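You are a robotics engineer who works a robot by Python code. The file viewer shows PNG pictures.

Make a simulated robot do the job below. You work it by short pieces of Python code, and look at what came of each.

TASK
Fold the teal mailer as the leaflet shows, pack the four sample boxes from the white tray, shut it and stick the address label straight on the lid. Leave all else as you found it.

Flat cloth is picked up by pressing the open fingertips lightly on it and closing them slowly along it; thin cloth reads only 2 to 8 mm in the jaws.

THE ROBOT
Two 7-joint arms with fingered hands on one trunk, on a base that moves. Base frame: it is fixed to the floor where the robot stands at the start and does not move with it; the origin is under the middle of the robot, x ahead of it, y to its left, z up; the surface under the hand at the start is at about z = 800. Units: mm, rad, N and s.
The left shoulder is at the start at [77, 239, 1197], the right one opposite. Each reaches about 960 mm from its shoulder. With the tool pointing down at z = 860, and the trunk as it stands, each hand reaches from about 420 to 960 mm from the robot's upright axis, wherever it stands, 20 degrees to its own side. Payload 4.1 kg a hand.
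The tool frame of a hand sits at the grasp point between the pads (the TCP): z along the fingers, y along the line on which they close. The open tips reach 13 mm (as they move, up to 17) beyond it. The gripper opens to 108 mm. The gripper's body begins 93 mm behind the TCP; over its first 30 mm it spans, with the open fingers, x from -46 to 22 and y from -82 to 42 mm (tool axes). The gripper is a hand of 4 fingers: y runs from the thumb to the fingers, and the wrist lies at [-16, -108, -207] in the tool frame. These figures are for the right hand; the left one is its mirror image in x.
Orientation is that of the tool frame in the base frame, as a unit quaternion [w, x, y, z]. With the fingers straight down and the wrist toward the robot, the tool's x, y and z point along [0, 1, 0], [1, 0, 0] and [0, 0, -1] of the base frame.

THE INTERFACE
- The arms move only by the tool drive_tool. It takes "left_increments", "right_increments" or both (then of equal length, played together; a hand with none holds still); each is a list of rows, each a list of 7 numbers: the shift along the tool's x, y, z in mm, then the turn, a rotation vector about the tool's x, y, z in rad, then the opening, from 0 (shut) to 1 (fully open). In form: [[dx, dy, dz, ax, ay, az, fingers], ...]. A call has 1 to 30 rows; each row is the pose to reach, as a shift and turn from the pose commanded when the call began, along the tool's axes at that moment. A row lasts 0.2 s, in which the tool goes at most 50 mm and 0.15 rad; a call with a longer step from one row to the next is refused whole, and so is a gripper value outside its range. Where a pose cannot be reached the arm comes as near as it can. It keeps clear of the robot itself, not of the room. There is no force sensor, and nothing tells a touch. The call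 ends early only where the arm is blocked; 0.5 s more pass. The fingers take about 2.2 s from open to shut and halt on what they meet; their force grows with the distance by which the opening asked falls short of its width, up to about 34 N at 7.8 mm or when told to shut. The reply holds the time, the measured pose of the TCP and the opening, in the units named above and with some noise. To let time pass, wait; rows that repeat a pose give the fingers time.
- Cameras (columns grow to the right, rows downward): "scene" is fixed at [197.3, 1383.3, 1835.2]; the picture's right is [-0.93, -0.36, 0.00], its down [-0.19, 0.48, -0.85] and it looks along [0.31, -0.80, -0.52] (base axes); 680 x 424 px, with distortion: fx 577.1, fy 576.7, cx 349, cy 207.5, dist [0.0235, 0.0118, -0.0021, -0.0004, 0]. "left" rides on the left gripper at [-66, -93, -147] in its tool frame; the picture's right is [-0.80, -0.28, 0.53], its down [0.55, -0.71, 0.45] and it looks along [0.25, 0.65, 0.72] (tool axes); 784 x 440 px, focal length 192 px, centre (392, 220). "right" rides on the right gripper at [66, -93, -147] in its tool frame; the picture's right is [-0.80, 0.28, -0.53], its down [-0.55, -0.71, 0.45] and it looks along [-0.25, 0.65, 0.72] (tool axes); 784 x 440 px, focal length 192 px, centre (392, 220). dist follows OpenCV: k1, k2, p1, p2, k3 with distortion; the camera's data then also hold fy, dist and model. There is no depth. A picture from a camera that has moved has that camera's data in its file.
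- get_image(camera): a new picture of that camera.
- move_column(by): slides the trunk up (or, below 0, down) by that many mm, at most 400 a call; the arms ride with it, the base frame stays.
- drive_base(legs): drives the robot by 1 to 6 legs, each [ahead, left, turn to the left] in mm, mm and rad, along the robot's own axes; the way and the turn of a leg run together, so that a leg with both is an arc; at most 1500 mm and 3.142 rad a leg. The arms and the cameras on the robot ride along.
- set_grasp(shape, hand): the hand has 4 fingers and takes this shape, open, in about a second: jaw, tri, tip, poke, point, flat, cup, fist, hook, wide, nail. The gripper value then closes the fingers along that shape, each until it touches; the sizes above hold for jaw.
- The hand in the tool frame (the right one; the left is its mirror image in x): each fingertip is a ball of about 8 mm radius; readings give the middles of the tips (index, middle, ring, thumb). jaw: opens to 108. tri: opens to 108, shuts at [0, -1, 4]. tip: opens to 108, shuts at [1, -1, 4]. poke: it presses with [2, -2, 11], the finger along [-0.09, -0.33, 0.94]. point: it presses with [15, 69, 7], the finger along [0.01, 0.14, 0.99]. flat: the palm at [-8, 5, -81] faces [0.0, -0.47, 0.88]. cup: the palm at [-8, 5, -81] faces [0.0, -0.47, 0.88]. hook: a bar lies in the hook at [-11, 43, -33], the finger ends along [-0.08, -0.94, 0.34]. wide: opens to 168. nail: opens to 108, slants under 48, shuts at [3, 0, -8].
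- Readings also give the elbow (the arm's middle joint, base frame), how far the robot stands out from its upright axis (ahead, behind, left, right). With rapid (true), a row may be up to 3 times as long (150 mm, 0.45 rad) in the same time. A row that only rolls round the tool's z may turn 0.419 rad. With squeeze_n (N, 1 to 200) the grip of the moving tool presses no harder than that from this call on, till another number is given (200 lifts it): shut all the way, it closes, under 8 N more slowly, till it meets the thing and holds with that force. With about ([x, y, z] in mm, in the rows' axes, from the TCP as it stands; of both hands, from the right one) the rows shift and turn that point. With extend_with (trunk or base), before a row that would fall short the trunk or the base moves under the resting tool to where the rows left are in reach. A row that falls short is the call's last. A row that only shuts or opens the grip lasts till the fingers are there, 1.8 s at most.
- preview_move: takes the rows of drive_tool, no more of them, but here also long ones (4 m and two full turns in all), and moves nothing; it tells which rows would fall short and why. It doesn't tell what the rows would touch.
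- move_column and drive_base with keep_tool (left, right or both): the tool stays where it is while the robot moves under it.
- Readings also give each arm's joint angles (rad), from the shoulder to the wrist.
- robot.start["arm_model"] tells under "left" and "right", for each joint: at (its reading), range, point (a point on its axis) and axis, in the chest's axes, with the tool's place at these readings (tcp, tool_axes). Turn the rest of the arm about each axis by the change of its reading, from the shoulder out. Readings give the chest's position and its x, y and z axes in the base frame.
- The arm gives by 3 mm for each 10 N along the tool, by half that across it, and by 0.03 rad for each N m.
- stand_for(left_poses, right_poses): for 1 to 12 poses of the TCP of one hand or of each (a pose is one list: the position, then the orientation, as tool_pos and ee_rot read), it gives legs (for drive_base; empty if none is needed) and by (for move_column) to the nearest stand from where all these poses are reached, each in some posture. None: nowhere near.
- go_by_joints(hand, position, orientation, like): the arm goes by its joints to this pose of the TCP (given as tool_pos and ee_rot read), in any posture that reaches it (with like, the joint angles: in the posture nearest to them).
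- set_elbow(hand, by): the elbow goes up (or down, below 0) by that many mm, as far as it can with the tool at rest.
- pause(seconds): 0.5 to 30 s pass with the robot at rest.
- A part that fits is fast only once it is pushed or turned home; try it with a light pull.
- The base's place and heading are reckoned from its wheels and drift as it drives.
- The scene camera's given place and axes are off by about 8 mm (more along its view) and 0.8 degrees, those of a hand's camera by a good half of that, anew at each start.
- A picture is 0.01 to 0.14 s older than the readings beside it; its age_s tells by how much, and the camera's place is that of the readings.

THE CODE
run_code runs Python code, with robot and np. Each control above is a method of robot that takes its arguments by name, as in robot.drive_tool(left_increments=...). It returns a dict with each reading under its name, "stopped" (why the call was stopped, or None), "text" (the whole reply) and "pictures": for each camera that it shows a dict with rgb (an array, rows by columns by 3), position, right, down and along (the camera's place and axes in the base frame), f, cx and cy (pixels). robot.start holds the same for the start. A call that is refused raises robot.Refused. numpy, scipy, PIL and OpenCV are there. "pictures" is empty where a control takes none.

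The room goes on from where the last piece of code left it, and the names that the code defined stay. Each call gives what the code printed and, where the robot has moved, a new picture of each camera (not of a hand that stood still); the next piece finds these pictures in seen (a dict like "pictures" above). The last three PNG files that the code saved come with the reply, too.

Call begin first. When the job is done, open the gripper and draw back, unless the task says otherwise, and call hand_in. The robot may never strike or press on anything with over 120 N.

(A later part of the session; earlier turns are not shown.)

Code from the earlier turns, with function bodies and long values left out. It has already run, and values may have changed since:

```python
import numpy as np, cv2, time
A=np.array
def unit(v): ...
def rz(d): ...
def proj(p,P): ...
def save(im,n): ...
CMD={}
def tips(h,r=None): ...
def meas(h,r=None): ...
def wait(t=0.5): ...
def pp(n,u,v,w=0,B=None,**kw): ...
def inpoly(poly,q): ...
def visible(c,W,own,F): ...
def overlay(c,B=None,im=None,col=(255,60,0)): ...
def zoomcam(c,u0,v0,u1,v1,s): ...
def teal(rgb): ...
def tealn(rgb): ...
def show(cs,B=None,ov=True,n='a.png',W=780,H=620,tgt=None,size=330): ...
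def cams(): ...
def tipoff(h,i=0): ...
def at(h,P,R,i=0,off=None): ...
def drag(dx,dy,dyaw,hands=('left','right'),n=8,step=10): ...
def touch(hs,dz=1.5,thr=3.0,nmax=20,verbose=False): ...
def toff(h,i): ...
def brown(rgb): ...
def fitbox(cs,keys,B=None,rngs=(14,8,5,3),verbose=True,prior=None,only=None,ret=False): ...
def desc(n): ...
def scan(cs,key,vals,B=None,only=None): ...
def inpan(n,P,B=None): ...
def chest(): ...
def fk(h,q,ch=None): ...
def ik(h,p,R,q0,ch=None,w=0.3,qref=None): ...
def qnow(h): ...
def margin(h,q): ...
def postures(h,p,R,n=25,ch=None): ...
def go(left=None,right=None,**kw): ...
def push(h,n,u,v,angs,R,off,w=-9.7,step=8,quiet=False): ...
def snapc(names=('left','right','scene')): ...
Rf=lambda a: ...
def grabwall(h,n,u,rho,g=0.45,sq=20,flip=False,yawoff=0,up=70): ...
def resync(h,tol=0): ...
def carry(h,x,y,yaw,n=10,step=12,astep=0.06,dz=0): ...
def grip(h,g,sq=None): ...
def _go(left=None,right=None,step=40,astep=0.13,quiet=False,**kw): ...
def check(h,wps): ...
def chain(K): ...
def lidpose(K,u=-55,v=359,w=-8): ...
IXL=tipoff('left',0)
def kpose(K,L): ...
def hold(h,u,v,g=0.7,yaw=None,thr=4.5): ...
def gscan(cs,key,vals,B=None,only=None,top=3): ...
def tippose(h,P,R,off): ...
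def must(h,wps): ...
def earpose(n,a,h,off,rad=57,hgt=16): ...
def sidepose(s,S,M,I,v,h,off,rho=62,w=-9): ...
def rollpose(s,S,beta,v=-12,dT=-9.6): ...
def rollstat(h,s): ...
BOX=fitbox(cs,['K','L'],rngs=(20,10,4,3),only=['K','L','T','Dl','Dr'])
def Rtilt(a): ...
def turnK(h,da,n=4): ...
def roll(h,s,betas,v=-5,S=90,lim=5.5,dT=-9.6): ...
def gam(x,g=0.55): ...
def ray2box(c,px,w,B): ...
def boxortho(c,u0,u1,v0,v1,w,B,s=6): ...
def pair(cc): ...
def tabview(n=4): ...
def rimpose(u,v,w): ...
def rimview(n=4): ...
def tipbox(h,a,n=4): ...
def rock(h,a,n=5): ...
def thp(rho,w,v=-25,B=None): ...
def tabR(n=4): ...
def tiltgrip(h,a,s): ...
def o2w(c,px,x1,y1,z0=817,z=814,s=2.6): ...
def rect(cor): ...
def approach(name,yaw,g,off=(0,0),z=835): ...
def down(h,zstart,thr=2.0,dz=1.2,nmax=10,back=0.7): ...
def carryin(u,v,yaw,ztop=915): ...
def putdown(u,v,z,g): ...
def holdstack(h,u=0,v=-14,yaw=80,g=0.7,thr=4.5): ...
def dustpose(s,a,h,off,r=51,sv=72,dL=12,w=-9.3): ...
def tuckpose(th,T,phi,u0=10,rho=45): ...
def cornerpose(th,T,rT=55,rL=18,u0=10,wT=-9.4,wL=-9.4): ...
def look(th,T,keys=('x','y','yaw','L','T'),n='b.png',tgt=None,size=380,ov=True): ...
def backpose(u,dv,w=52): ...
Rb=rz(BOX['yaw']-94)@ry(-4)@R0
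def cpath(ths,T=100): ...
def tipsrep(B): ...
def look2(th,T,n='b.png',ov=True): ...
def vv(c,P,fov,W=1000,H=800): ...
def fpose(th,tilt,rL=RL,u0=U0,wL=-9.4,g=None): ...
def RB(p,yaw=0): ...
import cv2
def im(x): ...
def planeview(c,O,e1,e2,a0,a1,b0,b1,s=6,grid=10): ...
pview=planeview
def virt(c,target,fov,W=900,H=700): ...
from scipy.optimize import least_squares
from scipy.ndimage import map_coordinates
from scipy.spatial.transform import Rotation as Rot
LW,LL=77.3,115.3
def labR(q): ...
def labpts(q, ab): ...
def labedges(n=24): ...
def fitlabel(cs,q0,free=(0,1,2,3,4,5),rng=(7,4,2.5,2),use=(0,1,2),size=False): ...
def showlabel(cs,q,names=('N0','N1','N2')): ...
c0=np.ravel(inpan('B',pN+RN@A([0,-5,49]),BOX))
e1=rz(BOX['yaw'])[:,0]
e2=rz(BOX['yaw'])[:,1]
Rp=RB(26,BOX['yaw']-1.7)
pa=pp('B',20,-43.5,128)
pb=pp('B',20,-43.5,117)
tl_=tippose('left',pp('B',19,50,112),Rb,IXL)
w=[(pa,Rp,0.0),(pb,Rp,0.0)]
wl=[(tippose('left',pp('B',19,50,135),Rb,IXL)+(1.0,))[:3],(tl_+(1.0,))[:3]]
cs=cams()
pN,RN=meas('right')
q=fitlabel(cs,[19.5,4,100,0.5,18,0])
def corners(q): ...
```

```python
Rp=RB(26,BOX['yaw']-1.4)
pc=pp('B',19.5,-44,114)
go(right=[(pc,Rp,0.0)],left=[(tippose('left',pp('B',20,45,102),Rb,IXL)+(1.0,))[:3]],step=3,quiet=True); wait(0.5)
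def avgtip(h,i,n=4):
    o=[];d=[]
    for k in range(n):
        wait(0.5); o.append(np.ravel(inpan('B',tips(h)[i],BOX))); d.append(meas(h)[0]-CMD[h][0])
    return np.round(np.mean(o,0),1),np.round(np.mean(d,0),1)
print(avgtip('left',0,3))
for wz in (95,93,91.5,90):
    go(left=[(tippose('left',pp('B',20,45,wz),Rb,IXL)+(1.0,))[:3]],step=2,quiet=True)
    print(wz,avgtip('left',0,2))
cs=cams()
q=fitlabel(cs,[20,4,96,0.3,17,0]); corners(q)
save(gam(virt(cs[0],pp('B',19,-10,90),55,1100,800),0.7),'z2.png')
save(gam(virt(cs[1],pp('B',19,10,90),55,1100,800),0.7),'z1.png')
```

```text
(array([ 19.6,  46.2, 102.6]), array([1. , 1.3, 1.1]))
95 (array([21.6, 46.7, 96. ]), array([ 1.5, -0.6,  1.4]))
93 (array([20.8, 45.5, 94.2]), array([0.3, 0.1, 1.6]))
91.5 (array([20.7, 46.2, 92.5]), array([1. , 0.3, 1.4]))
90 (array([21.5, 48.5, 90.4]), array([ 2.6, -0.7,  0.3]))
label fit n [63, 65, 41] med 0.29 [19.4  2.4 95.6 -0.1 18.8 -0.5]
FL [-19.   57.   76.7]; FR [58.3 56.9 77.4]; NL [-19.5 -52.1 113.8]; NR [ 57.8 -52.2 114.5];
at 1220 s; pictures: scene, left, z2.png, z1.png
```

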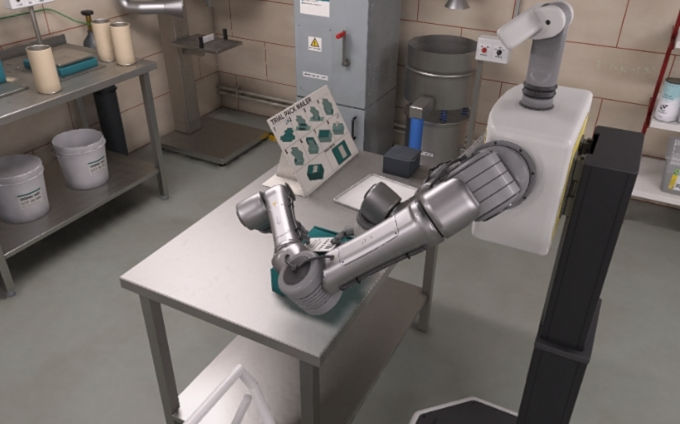

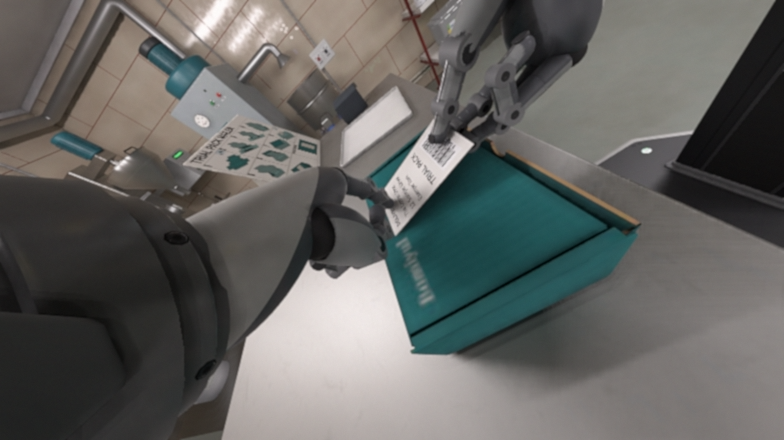

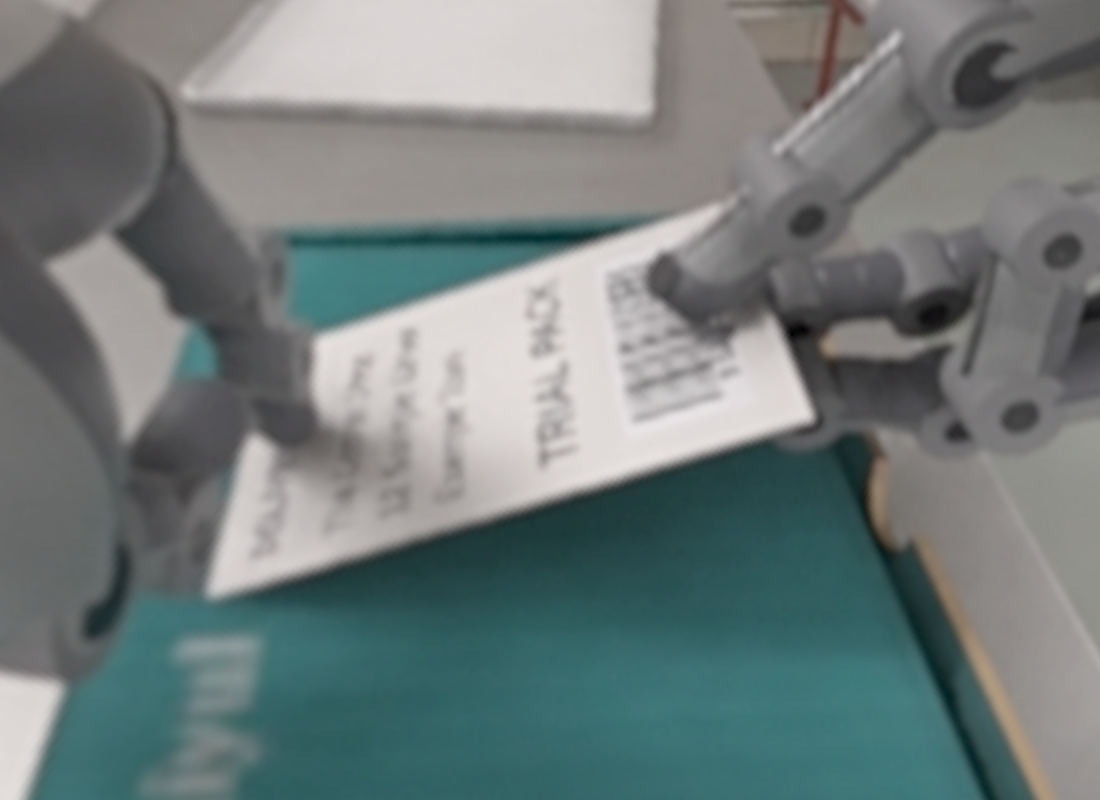

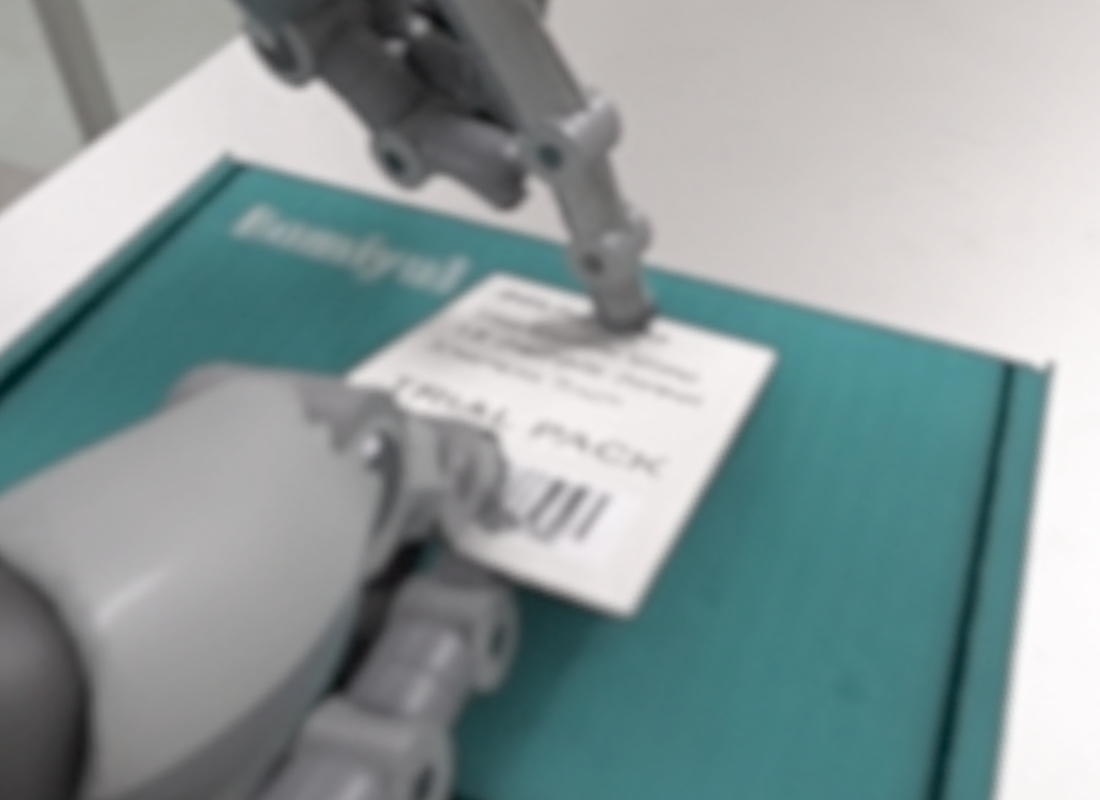

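```python
for wz in (88.5,87,85.5,84):
    go(left=[(tippose('left',pp('B',20,44.5,wz),Rb,IXL)+(1.0,))[:3]],step=2,quiet=True)
    t,d=avgtip('left',0,3); print(wz,t,d)
    if t[2]-wz>2.3: break
print(np.round(inpan('B',meas('right')[0],BOX),1),np.round(inpan('B',tips('right'),BOX),1))
cs=cams()
q=fitlabel(cs,q); corners(q)
save(gam(virt(cs[0],pp('B',19,-10,90),55,1100,800),0.7),'z2.png')
save(gam(virt(cs[1],pp('B',19,10,90),55,1100,800),0.7),'z1.png')
```

```text
88.5 [22.6 47.3 89.9] [ 2.  -2.1  1.5]
87 [22.3 47.1 89.7] [ 2.1 -2.4  2.7]
[[ 20.3 -44.4 115. ]] [[  29.   -42.5  108.8]
 [  11.   -43.   107.3]
 [  -8.8 -105.   148.8]
 [  21.6  -38.9  119.6]]
label fit n [62, 65, 45] med 0.25 [19.7  1.3 96.3 -0.5 19.  -0.5]
FL [-18.3  56.2  77.1]; FR [59.  55.5 77.8]; NL [-19.6 -52.8 114.7]; NR [ 57.7 -53.5 115.4];
at 1224 s; pictures: scene, z2.png, z1.png
```

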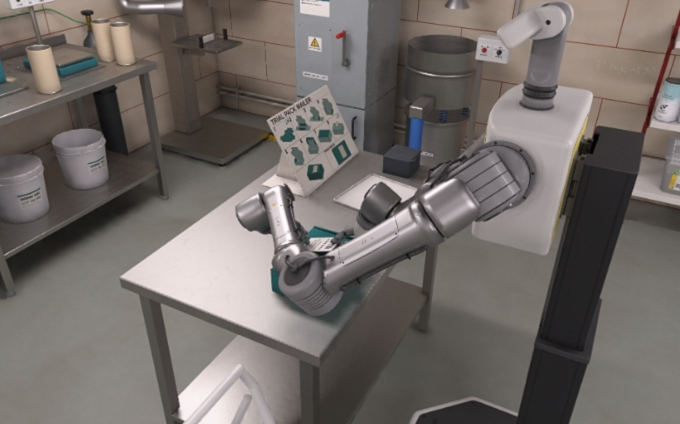

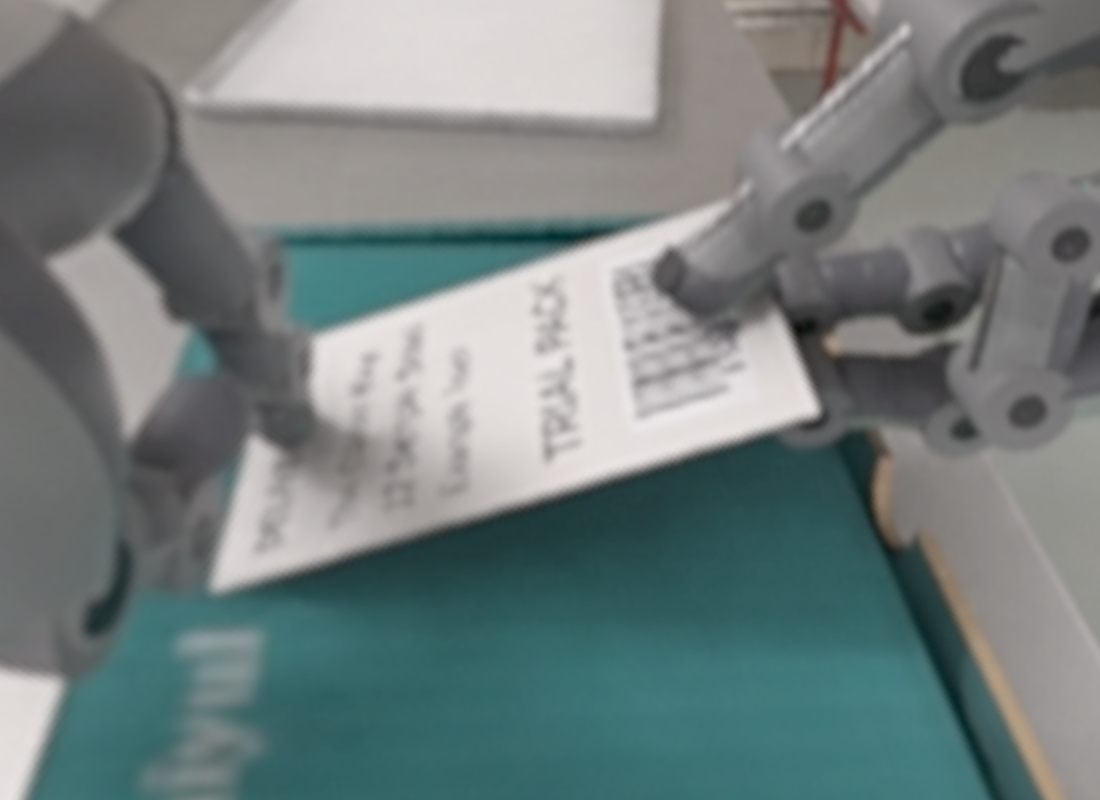

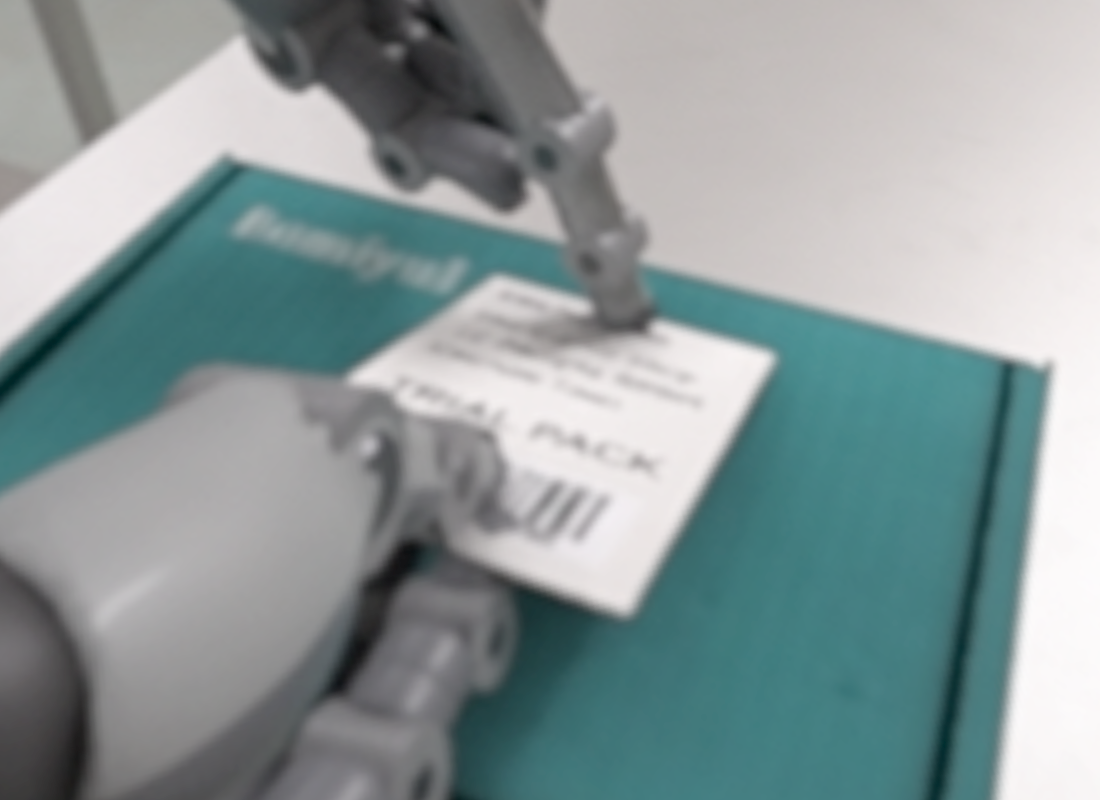

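```python
def ltip(u,v,w): return (tippose('left',pp('B',u,v,w),Rb,IXL)+(1.0,))[:3]
go(right=[(pp('B',19.5,-44,118),Rp,0.13)],left=[ltip(20,44.5,86.3)],step=5,quiet=True); wait(0.7)
print(np.round(inpan('B',tips('right'),BOX),1),avgtip('left',0,1))
cs=cams(); q=fitlabel(cs,q); corners(q)
save(gam(virt(cs[0],pp('B',19,-10,90),55,1100,800),0.7),'z2.png')
go(right=[(pp('B',19.5,-52,118),Rp,0.13),(pp('B',19.5,-60,118),Rp,0.13)],left=[ltip(20,44.5,86.1),ltip(20,44.5,85.7)],step=2.5,quiet=True); wait(0.5)
cs=cams()
save(gam(virt(cs[0],pp('B',19,-10,90),55,1100,800),0.7),'z1.png')
print(avgtip('left',0,1))
```

```text
[[ 29.5 -47.7 103.9]
 [ 10.7 -48.3 103.3]
 [ -8.9 -94.6 152.1]
 [ 20.1 -35.  131.8]] (array([21.9, 46.6, 88.4]), array([ 1.3, -1.3,  1.4]))
label fit n [65, 55, 58] med 0.3 [19.2  1.2 94.  -1.3 18.7 -0.9]
FL [-17.9  56.7  74.8]; FR [59.4 55.  76.1]; NL [-20.9 -52.5 111.9]; NR [ 56.3 -54.2 113.1]; 
(array([21.9, 47. , 86.8]), array([ 1.3, -1. ,  1.3]))
at 1230 s; pictures: scene, right, left, z2.png, z1.png
```

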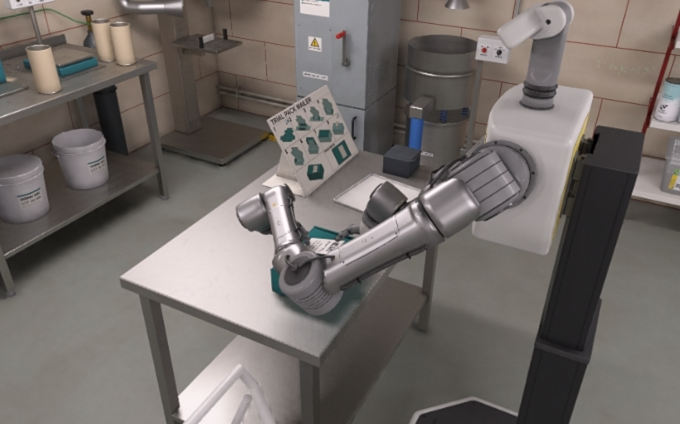

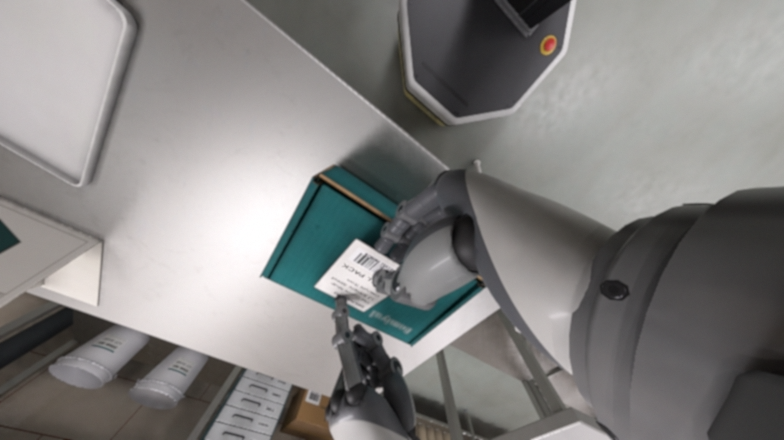

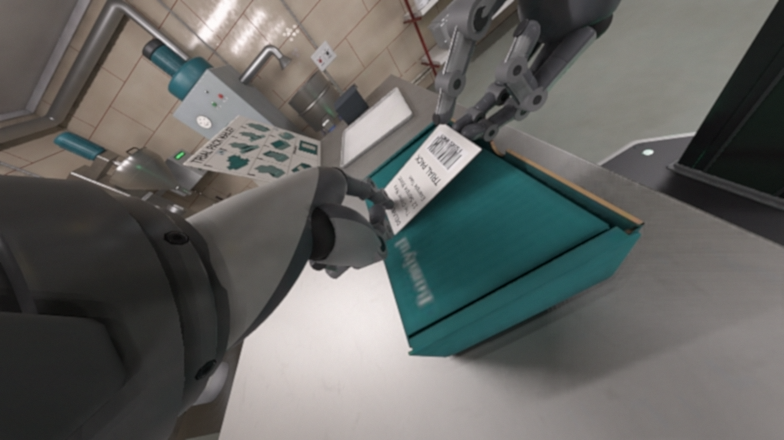

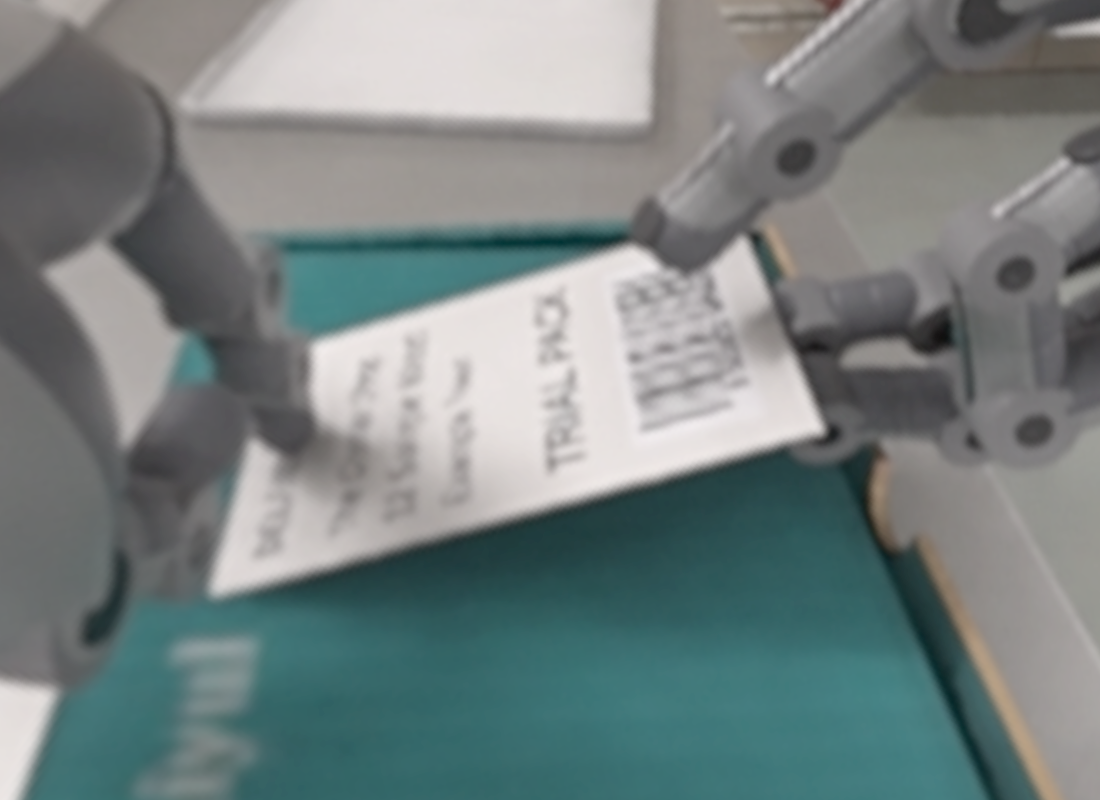

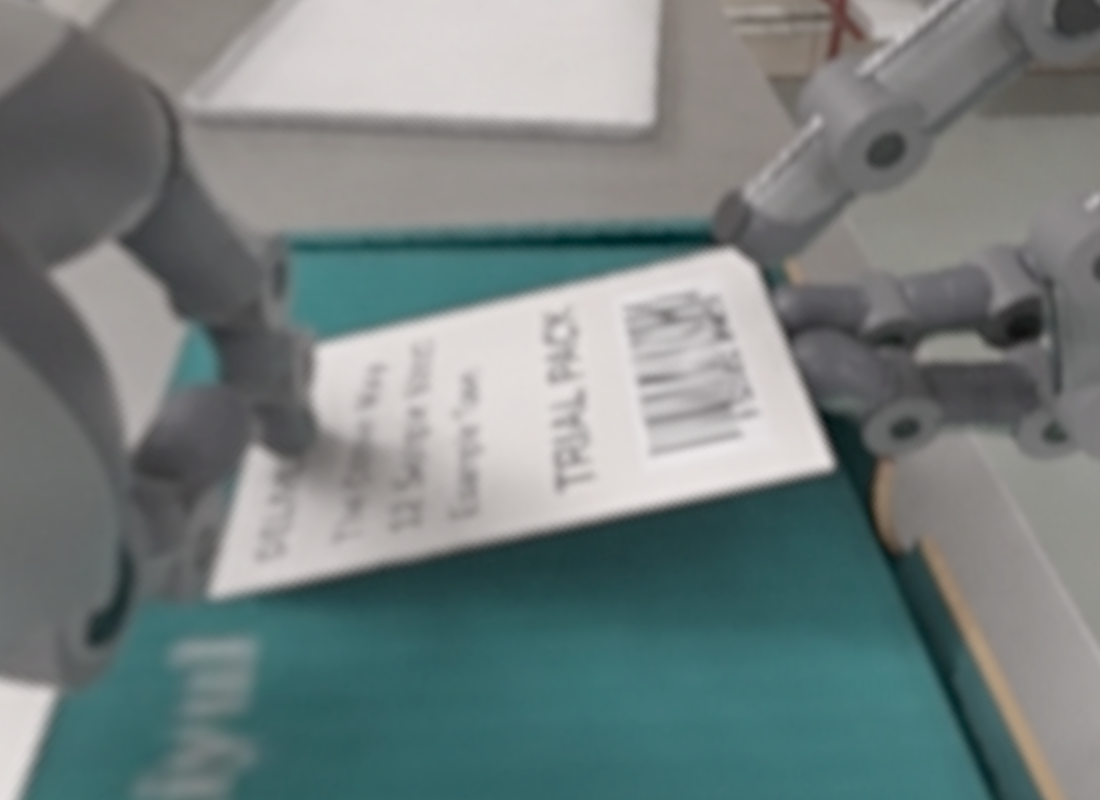

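```python
go(right=[(pp('B',19.5,-66,118),Rp,0.13),(pp('B',19.5,-74,119),Rp,0.13),(pp('B',19.5,-90,124),Rp,0.13)],left=[ltip(20,44.5,85.0),ltip(20,44.5,84.5),ltip(20,44.5,84.5)],step=2.5,quiet=True); wait(0.7)
print(avgtip('left',0,2))
cs=cams(); q=fitlabel(cs,[19,0,77,-0.5,-1,0]); corners(q)
for ci in (0,1):
    save(pview(cs[ci],pp('B',0,0,76),-e2,-e1,-140,140,-100,100,s=4,grid=20),'z%d.png'%ci)
save(gam(virt(cs[0],pp('B',19,-10,90),55,1100,800),0.7),'z2.png')
```

```text
(array([19.8, 46.4, 85.1]), array([1.5, 0.9, 1.1]))
label fit n [81, 77, 29] med 0.45 [19.2 -2.8 74.9 -1.8 -0.2 -0.3]
FL [-17.6  56.   74.9]; FR [59.6 53.6 75.3]; NL [-21.2 -59.2  74.4]; NR [ 56.1 -61.6  74.9];
at 1235 s; pictures: scene, right, left, z0.png, z1.png, z2.png
```

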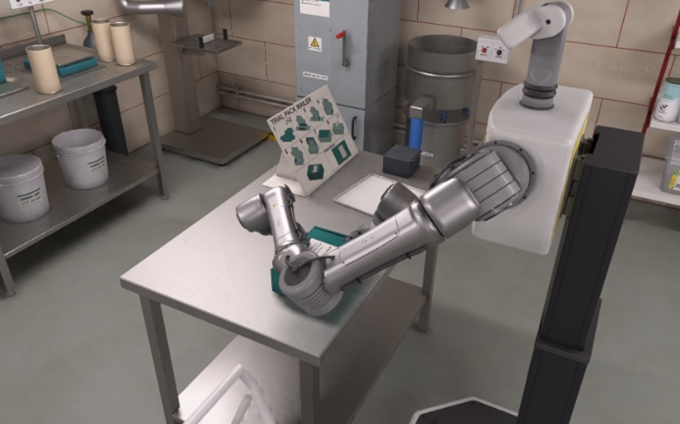

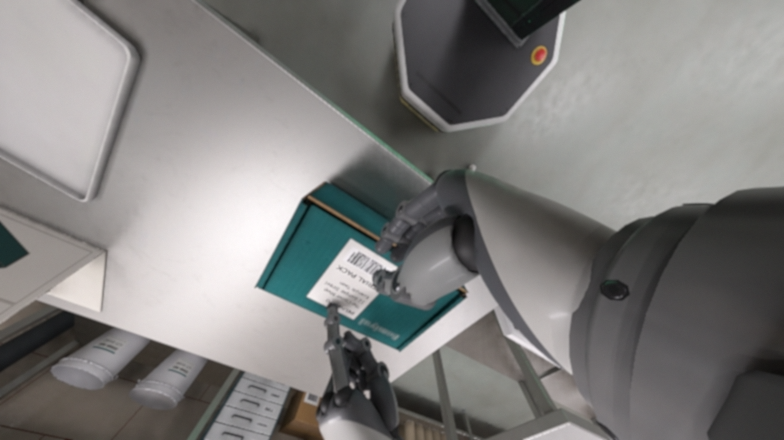

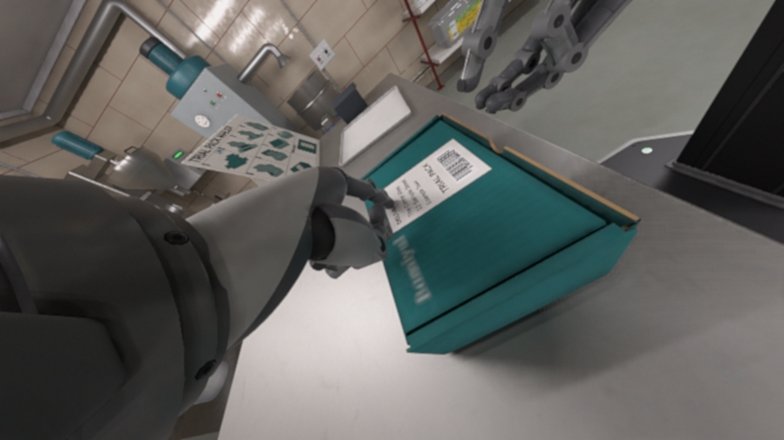

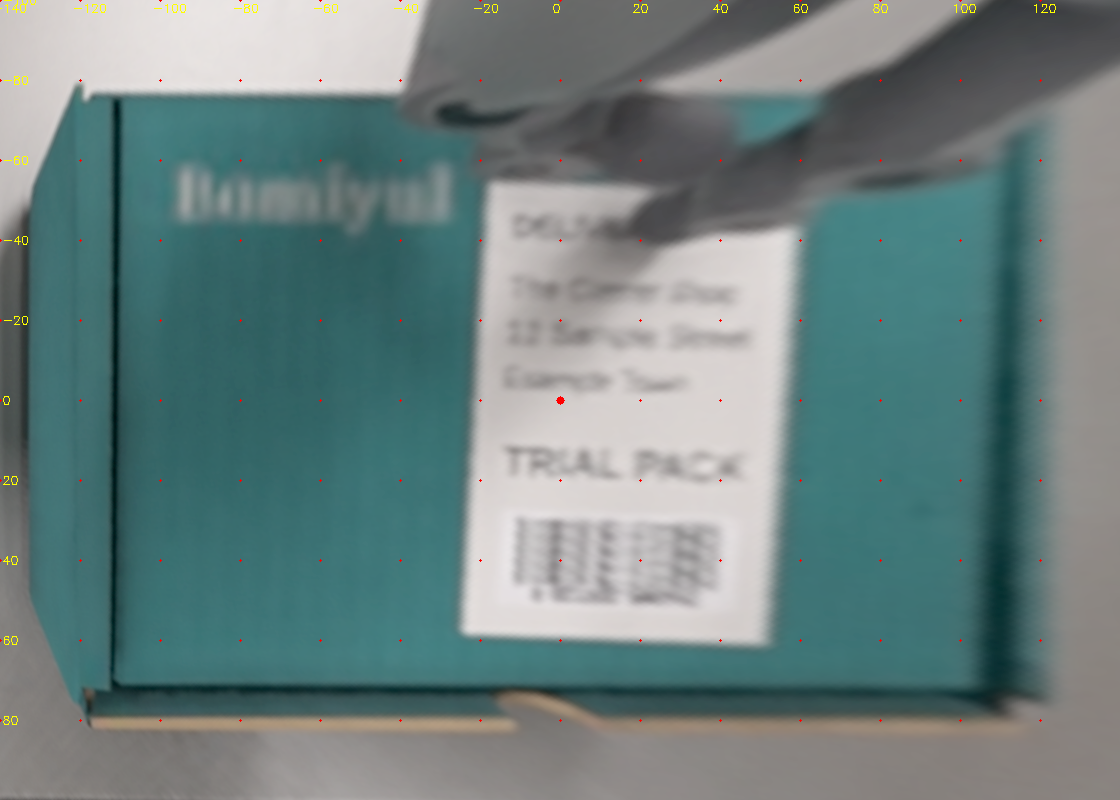

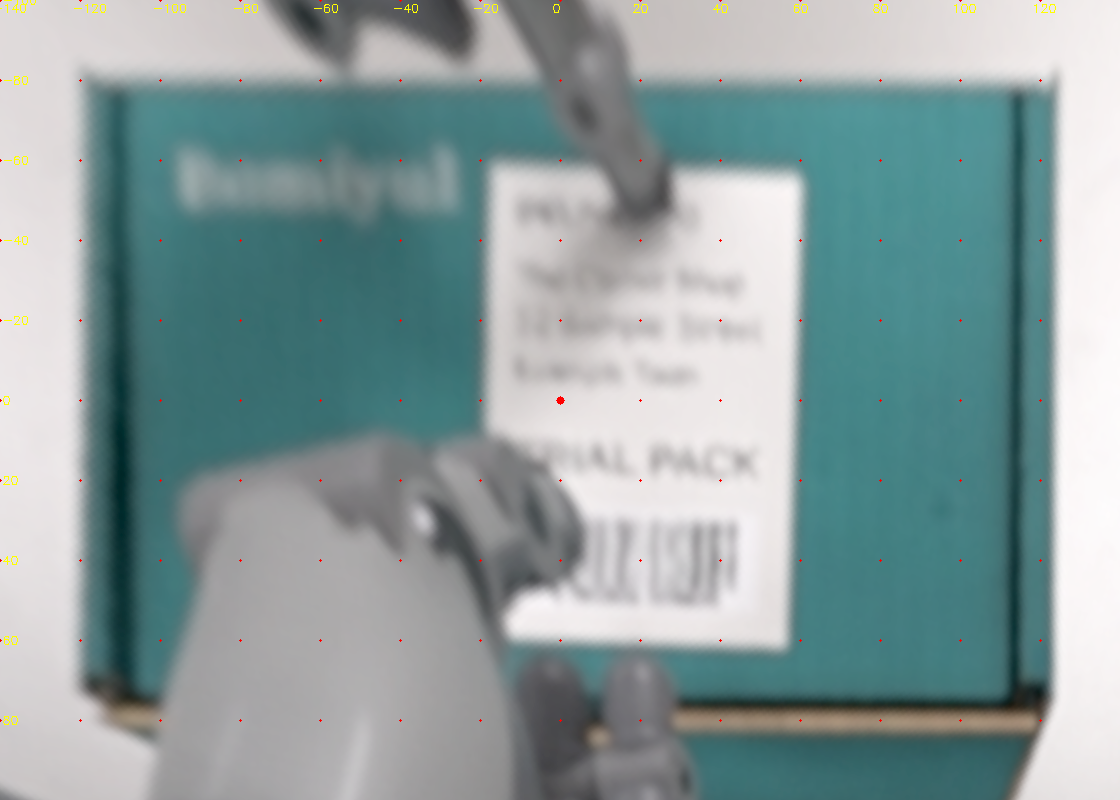

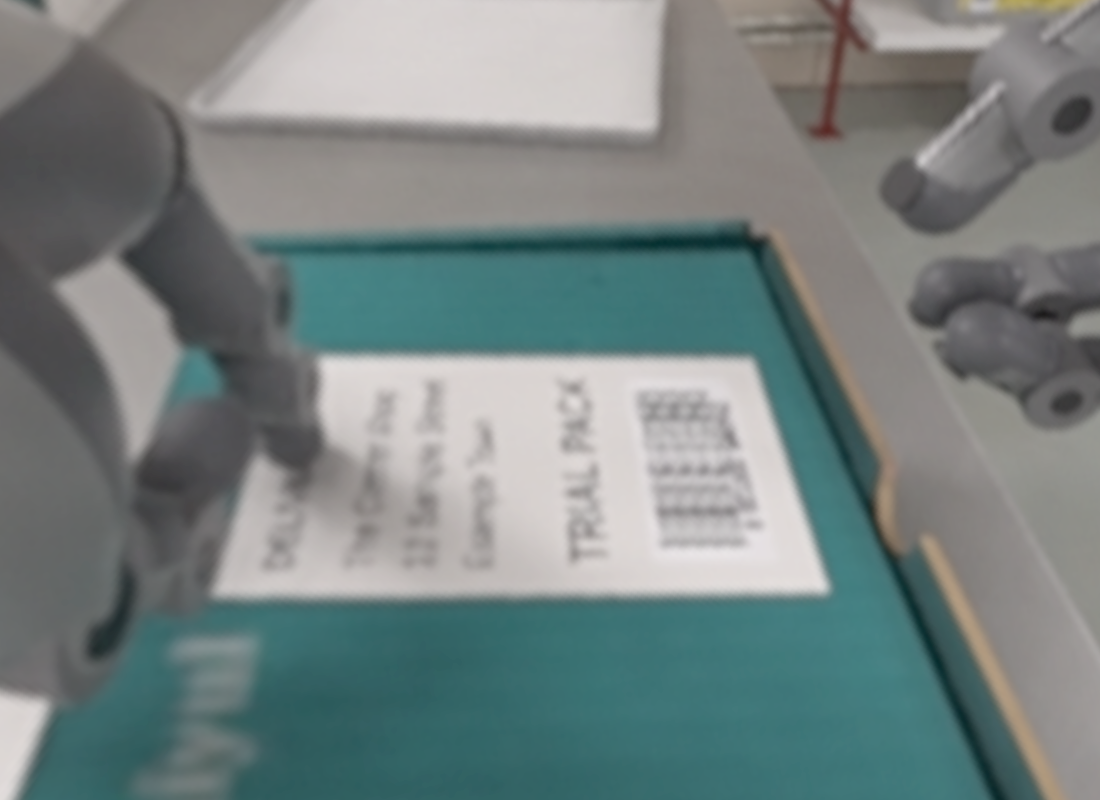

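```python
w=[(pp('B',30,-110,150),Rp,0.13),(pp('B',110,-100,190),RB(30,10),0.13)]
must('right',w); go(right=w,step=12,quiet=True)
def lsurf(v): return 75.0+0.025*v
def press(u,v,first=False):
    w0=lsurf(v)+8.4
    if not first: go(left=[ltip(u,v,w0+12),ltip(u,v,w0+1)],step=8,quiet=True)
    wz=w0-2.5
    for k in range(5):
        go(left=[ltip(u,v,wz)],step=2,quiet=True); t,d=avgtip('left',0,1)
        if t[2]-wz>4.0: break
        wz-=1.3
    wait(0.6); print((u,v),'cmd',round(wz,1),'tip',t)
    go(left=[ltip(u,v,w0+12)],step=6,quiet=True)
press(20,44.5,True)
press(18,-4)
cs=cams(); q=fitlabel(cs,q); corners(q)
save(pview(cs[0],pp('B',0,0,76),-e2,-e1,-140,140,-100,100,s=4,grid=20),'z0.png')
```

```text
(20, 44.5) cmd 78.1 tip [22.4 46.3 82.7]
(18, -4) cmd 76.9 tip [20.2 -0.7 82.5]
label fit n [58, 53, 60] med 0.33 [19.9 -3.2 75.1 -1.7 -2.4 -0.7]
FL [-17.   55.6  77. ]; FR [60.3 53.2 77.9]; NL [-20.4 -59.6  72.2]; NR [ 56.9 -61.9  73.2];
at 1253 s; pictures: scene, right, left, z0.png
```

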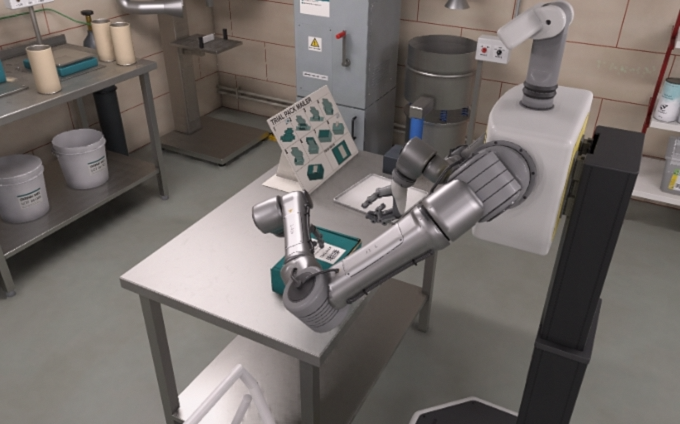

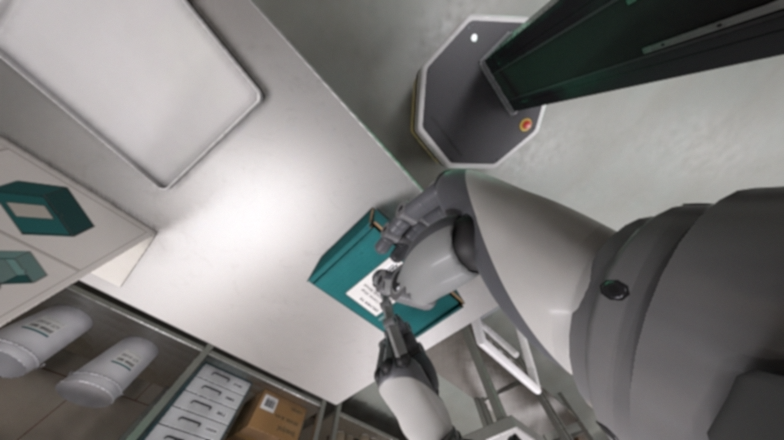

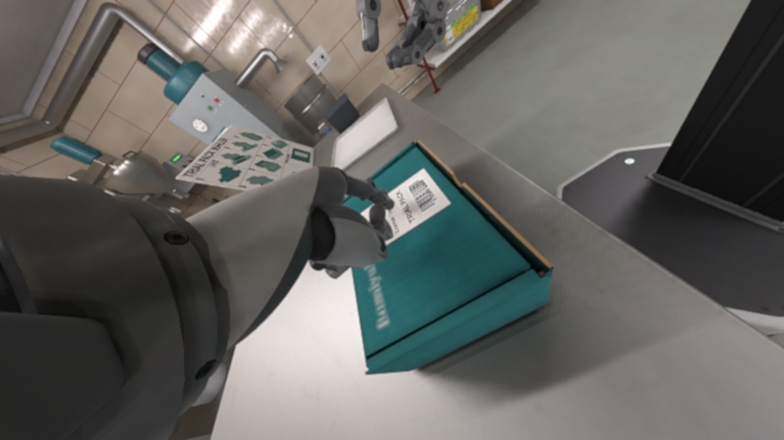

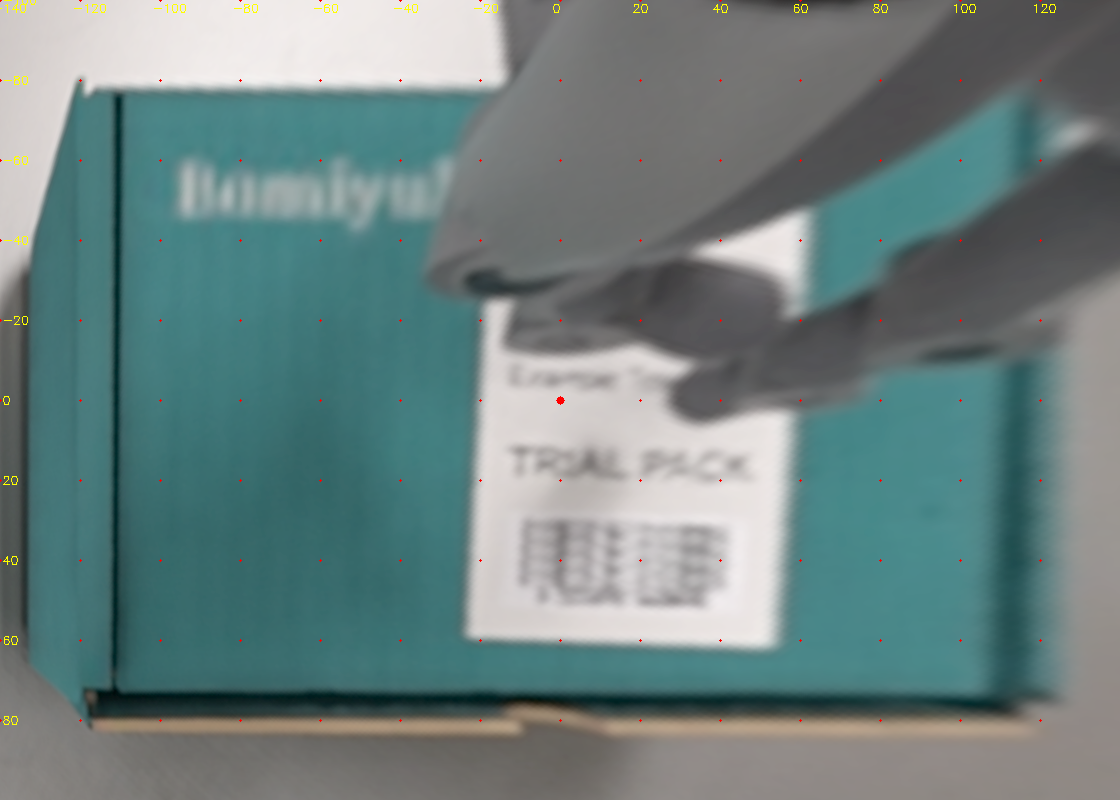

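```python
pts_=[(17,-48),(-8,-48),(42,-49),(43,-4),(44,40),(-6,41),(-7,-4)]
must('left',[ltip(u,v,lsurf(v)+8) for u,v in pts_])
for u,v in pts_: press(u,v)
go(left=[ltip(-20,-10,130),ltip(-60,-10,150)],step=12,quiet=True); wait(0.5)
cs=cams(); q=fitlabel(cs,q); corners(q)
B=fitbox(cs,['x','y','yaw'],B=dict(BOX))
save(pview(cs[0],pp('B',0,0,76),-e2,-e1,-140,140,-100,100,s=4,grid=20),'z0.png')
```

```text
(17, -48) cmd 75.8 tip [ 18.8 -44.1  82.2]
(-8, -48) cmd 75.8 tip [ -8.5 -46.1  80.2]
(42, -49) cmd 77.1 tip [ 44.8 -47.4  81.8]
(43, -4) cmd 76.9 tip [44.6 -1.9 82.4]
(44, 40) cmd 78.0 tip [45.4 42.3 82.8]
(-6, 41) cmd 78.0 tip [-6.4 43.  83.7]
(-7, -4) cmd 75.6 tip [-5.4 -2.4 81. ]
label fit n [61, 58, 78] med 0.31 [20.6 -2.1 75.8 -1.9 -2.4 -0.2]
FL [-16.1  56.7  78. ]; FR [61.1 54.1 78.3]; NL [-20.  -58.4  73.2]; NR [ 57.3 -61.   73.5]; 
fit n 762 good 548 med 0.7 x=670.1(0.2) y=41.7(0.2) yaw=1.2(0.1)
at 1313 s; pictures: scene, left, z0.png
```

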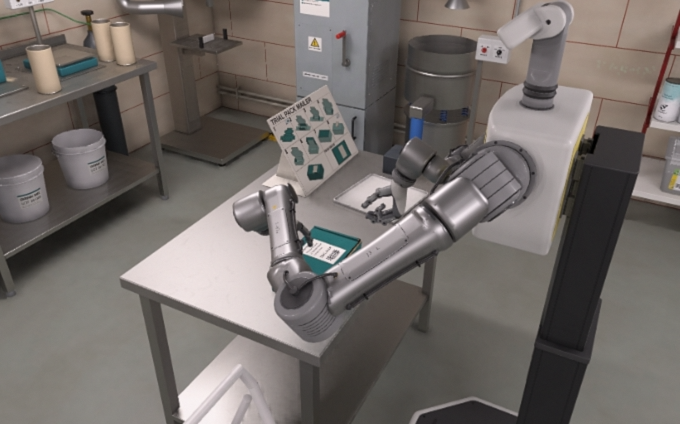

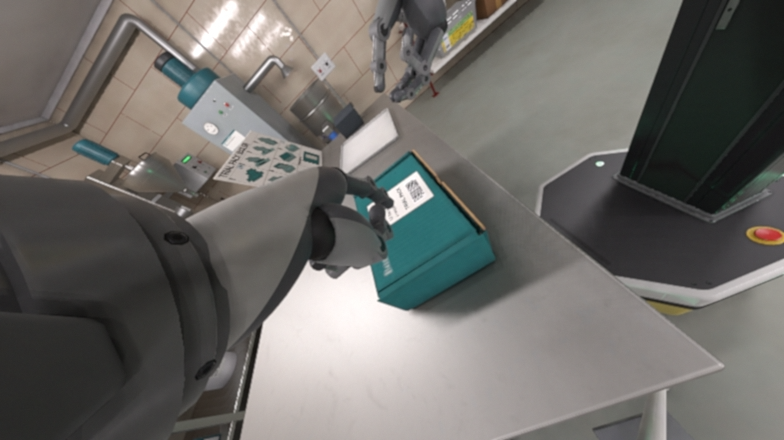

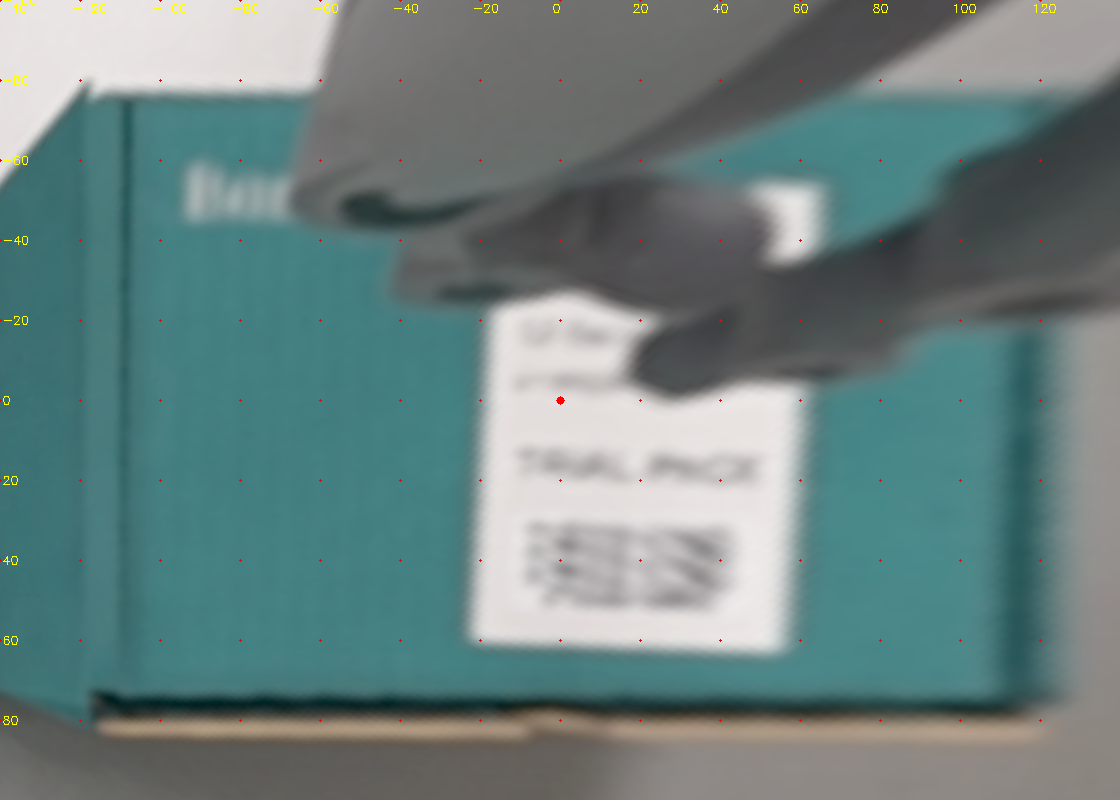

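```python
BOX.update(x=671.2,y=41.9,yaw=1.2)
Rs=RB(30,55)
w=[(pp('B',200,-60,160),RB(30,35),0.0),(pp('B',175,-45,70),Rs,0.0),(pp('B',140,-25,55),Rs,0.0)]
must('right',w); go(right=w,step=15,quiet=True); wait(0.5)
t=np.asarray(inpan('B',tips('right'),BOX)); print(np.round(t,1))
du=t[[0,1,3],0].min()-(120.2+1.4+8.4); print('gap',du)
go(right=[(pp('B',140-du-0.5,-25,55),Rs,0.0)],step=3,quiet=True); wait(0.5)
cs=cams(); B=fitbox(cs,['x','y','yaw'],B=dict(BOX)); q=fitlabel(cs,q); qa=q.copy(); Ba=B
print('label in box',np.round(inpan('B',pp('B',*q[:3]),B),1),round(BOX['yaw']+q[3]-B['yaw'],1))
save(pview(cs[1],pp('B',0,0,76),-e2,-e1,-140,140,-100,100,s=4,grid=20),'z1.png')
```

```text
[[146.  -17.8  48.5]
 [134.8 -33.6  51.3]
 [172.6 -82.2  93.9]
 [138.6 -22.3  56.8]]
gap 4.765343394239835
fit n 714 good 476 med 0.83 x=672.1(0.1) y=48.1(0.2) yaw=0.9(0.1)
label fit n [61, 96, 77] med 0.15 [12.5 -0.1 75.8 -2.4 -2.   0.3]
label in box [[18.7 -1.1 75.8]] -2.1
at 1321 s; pictures: scene, right, z1.png
```

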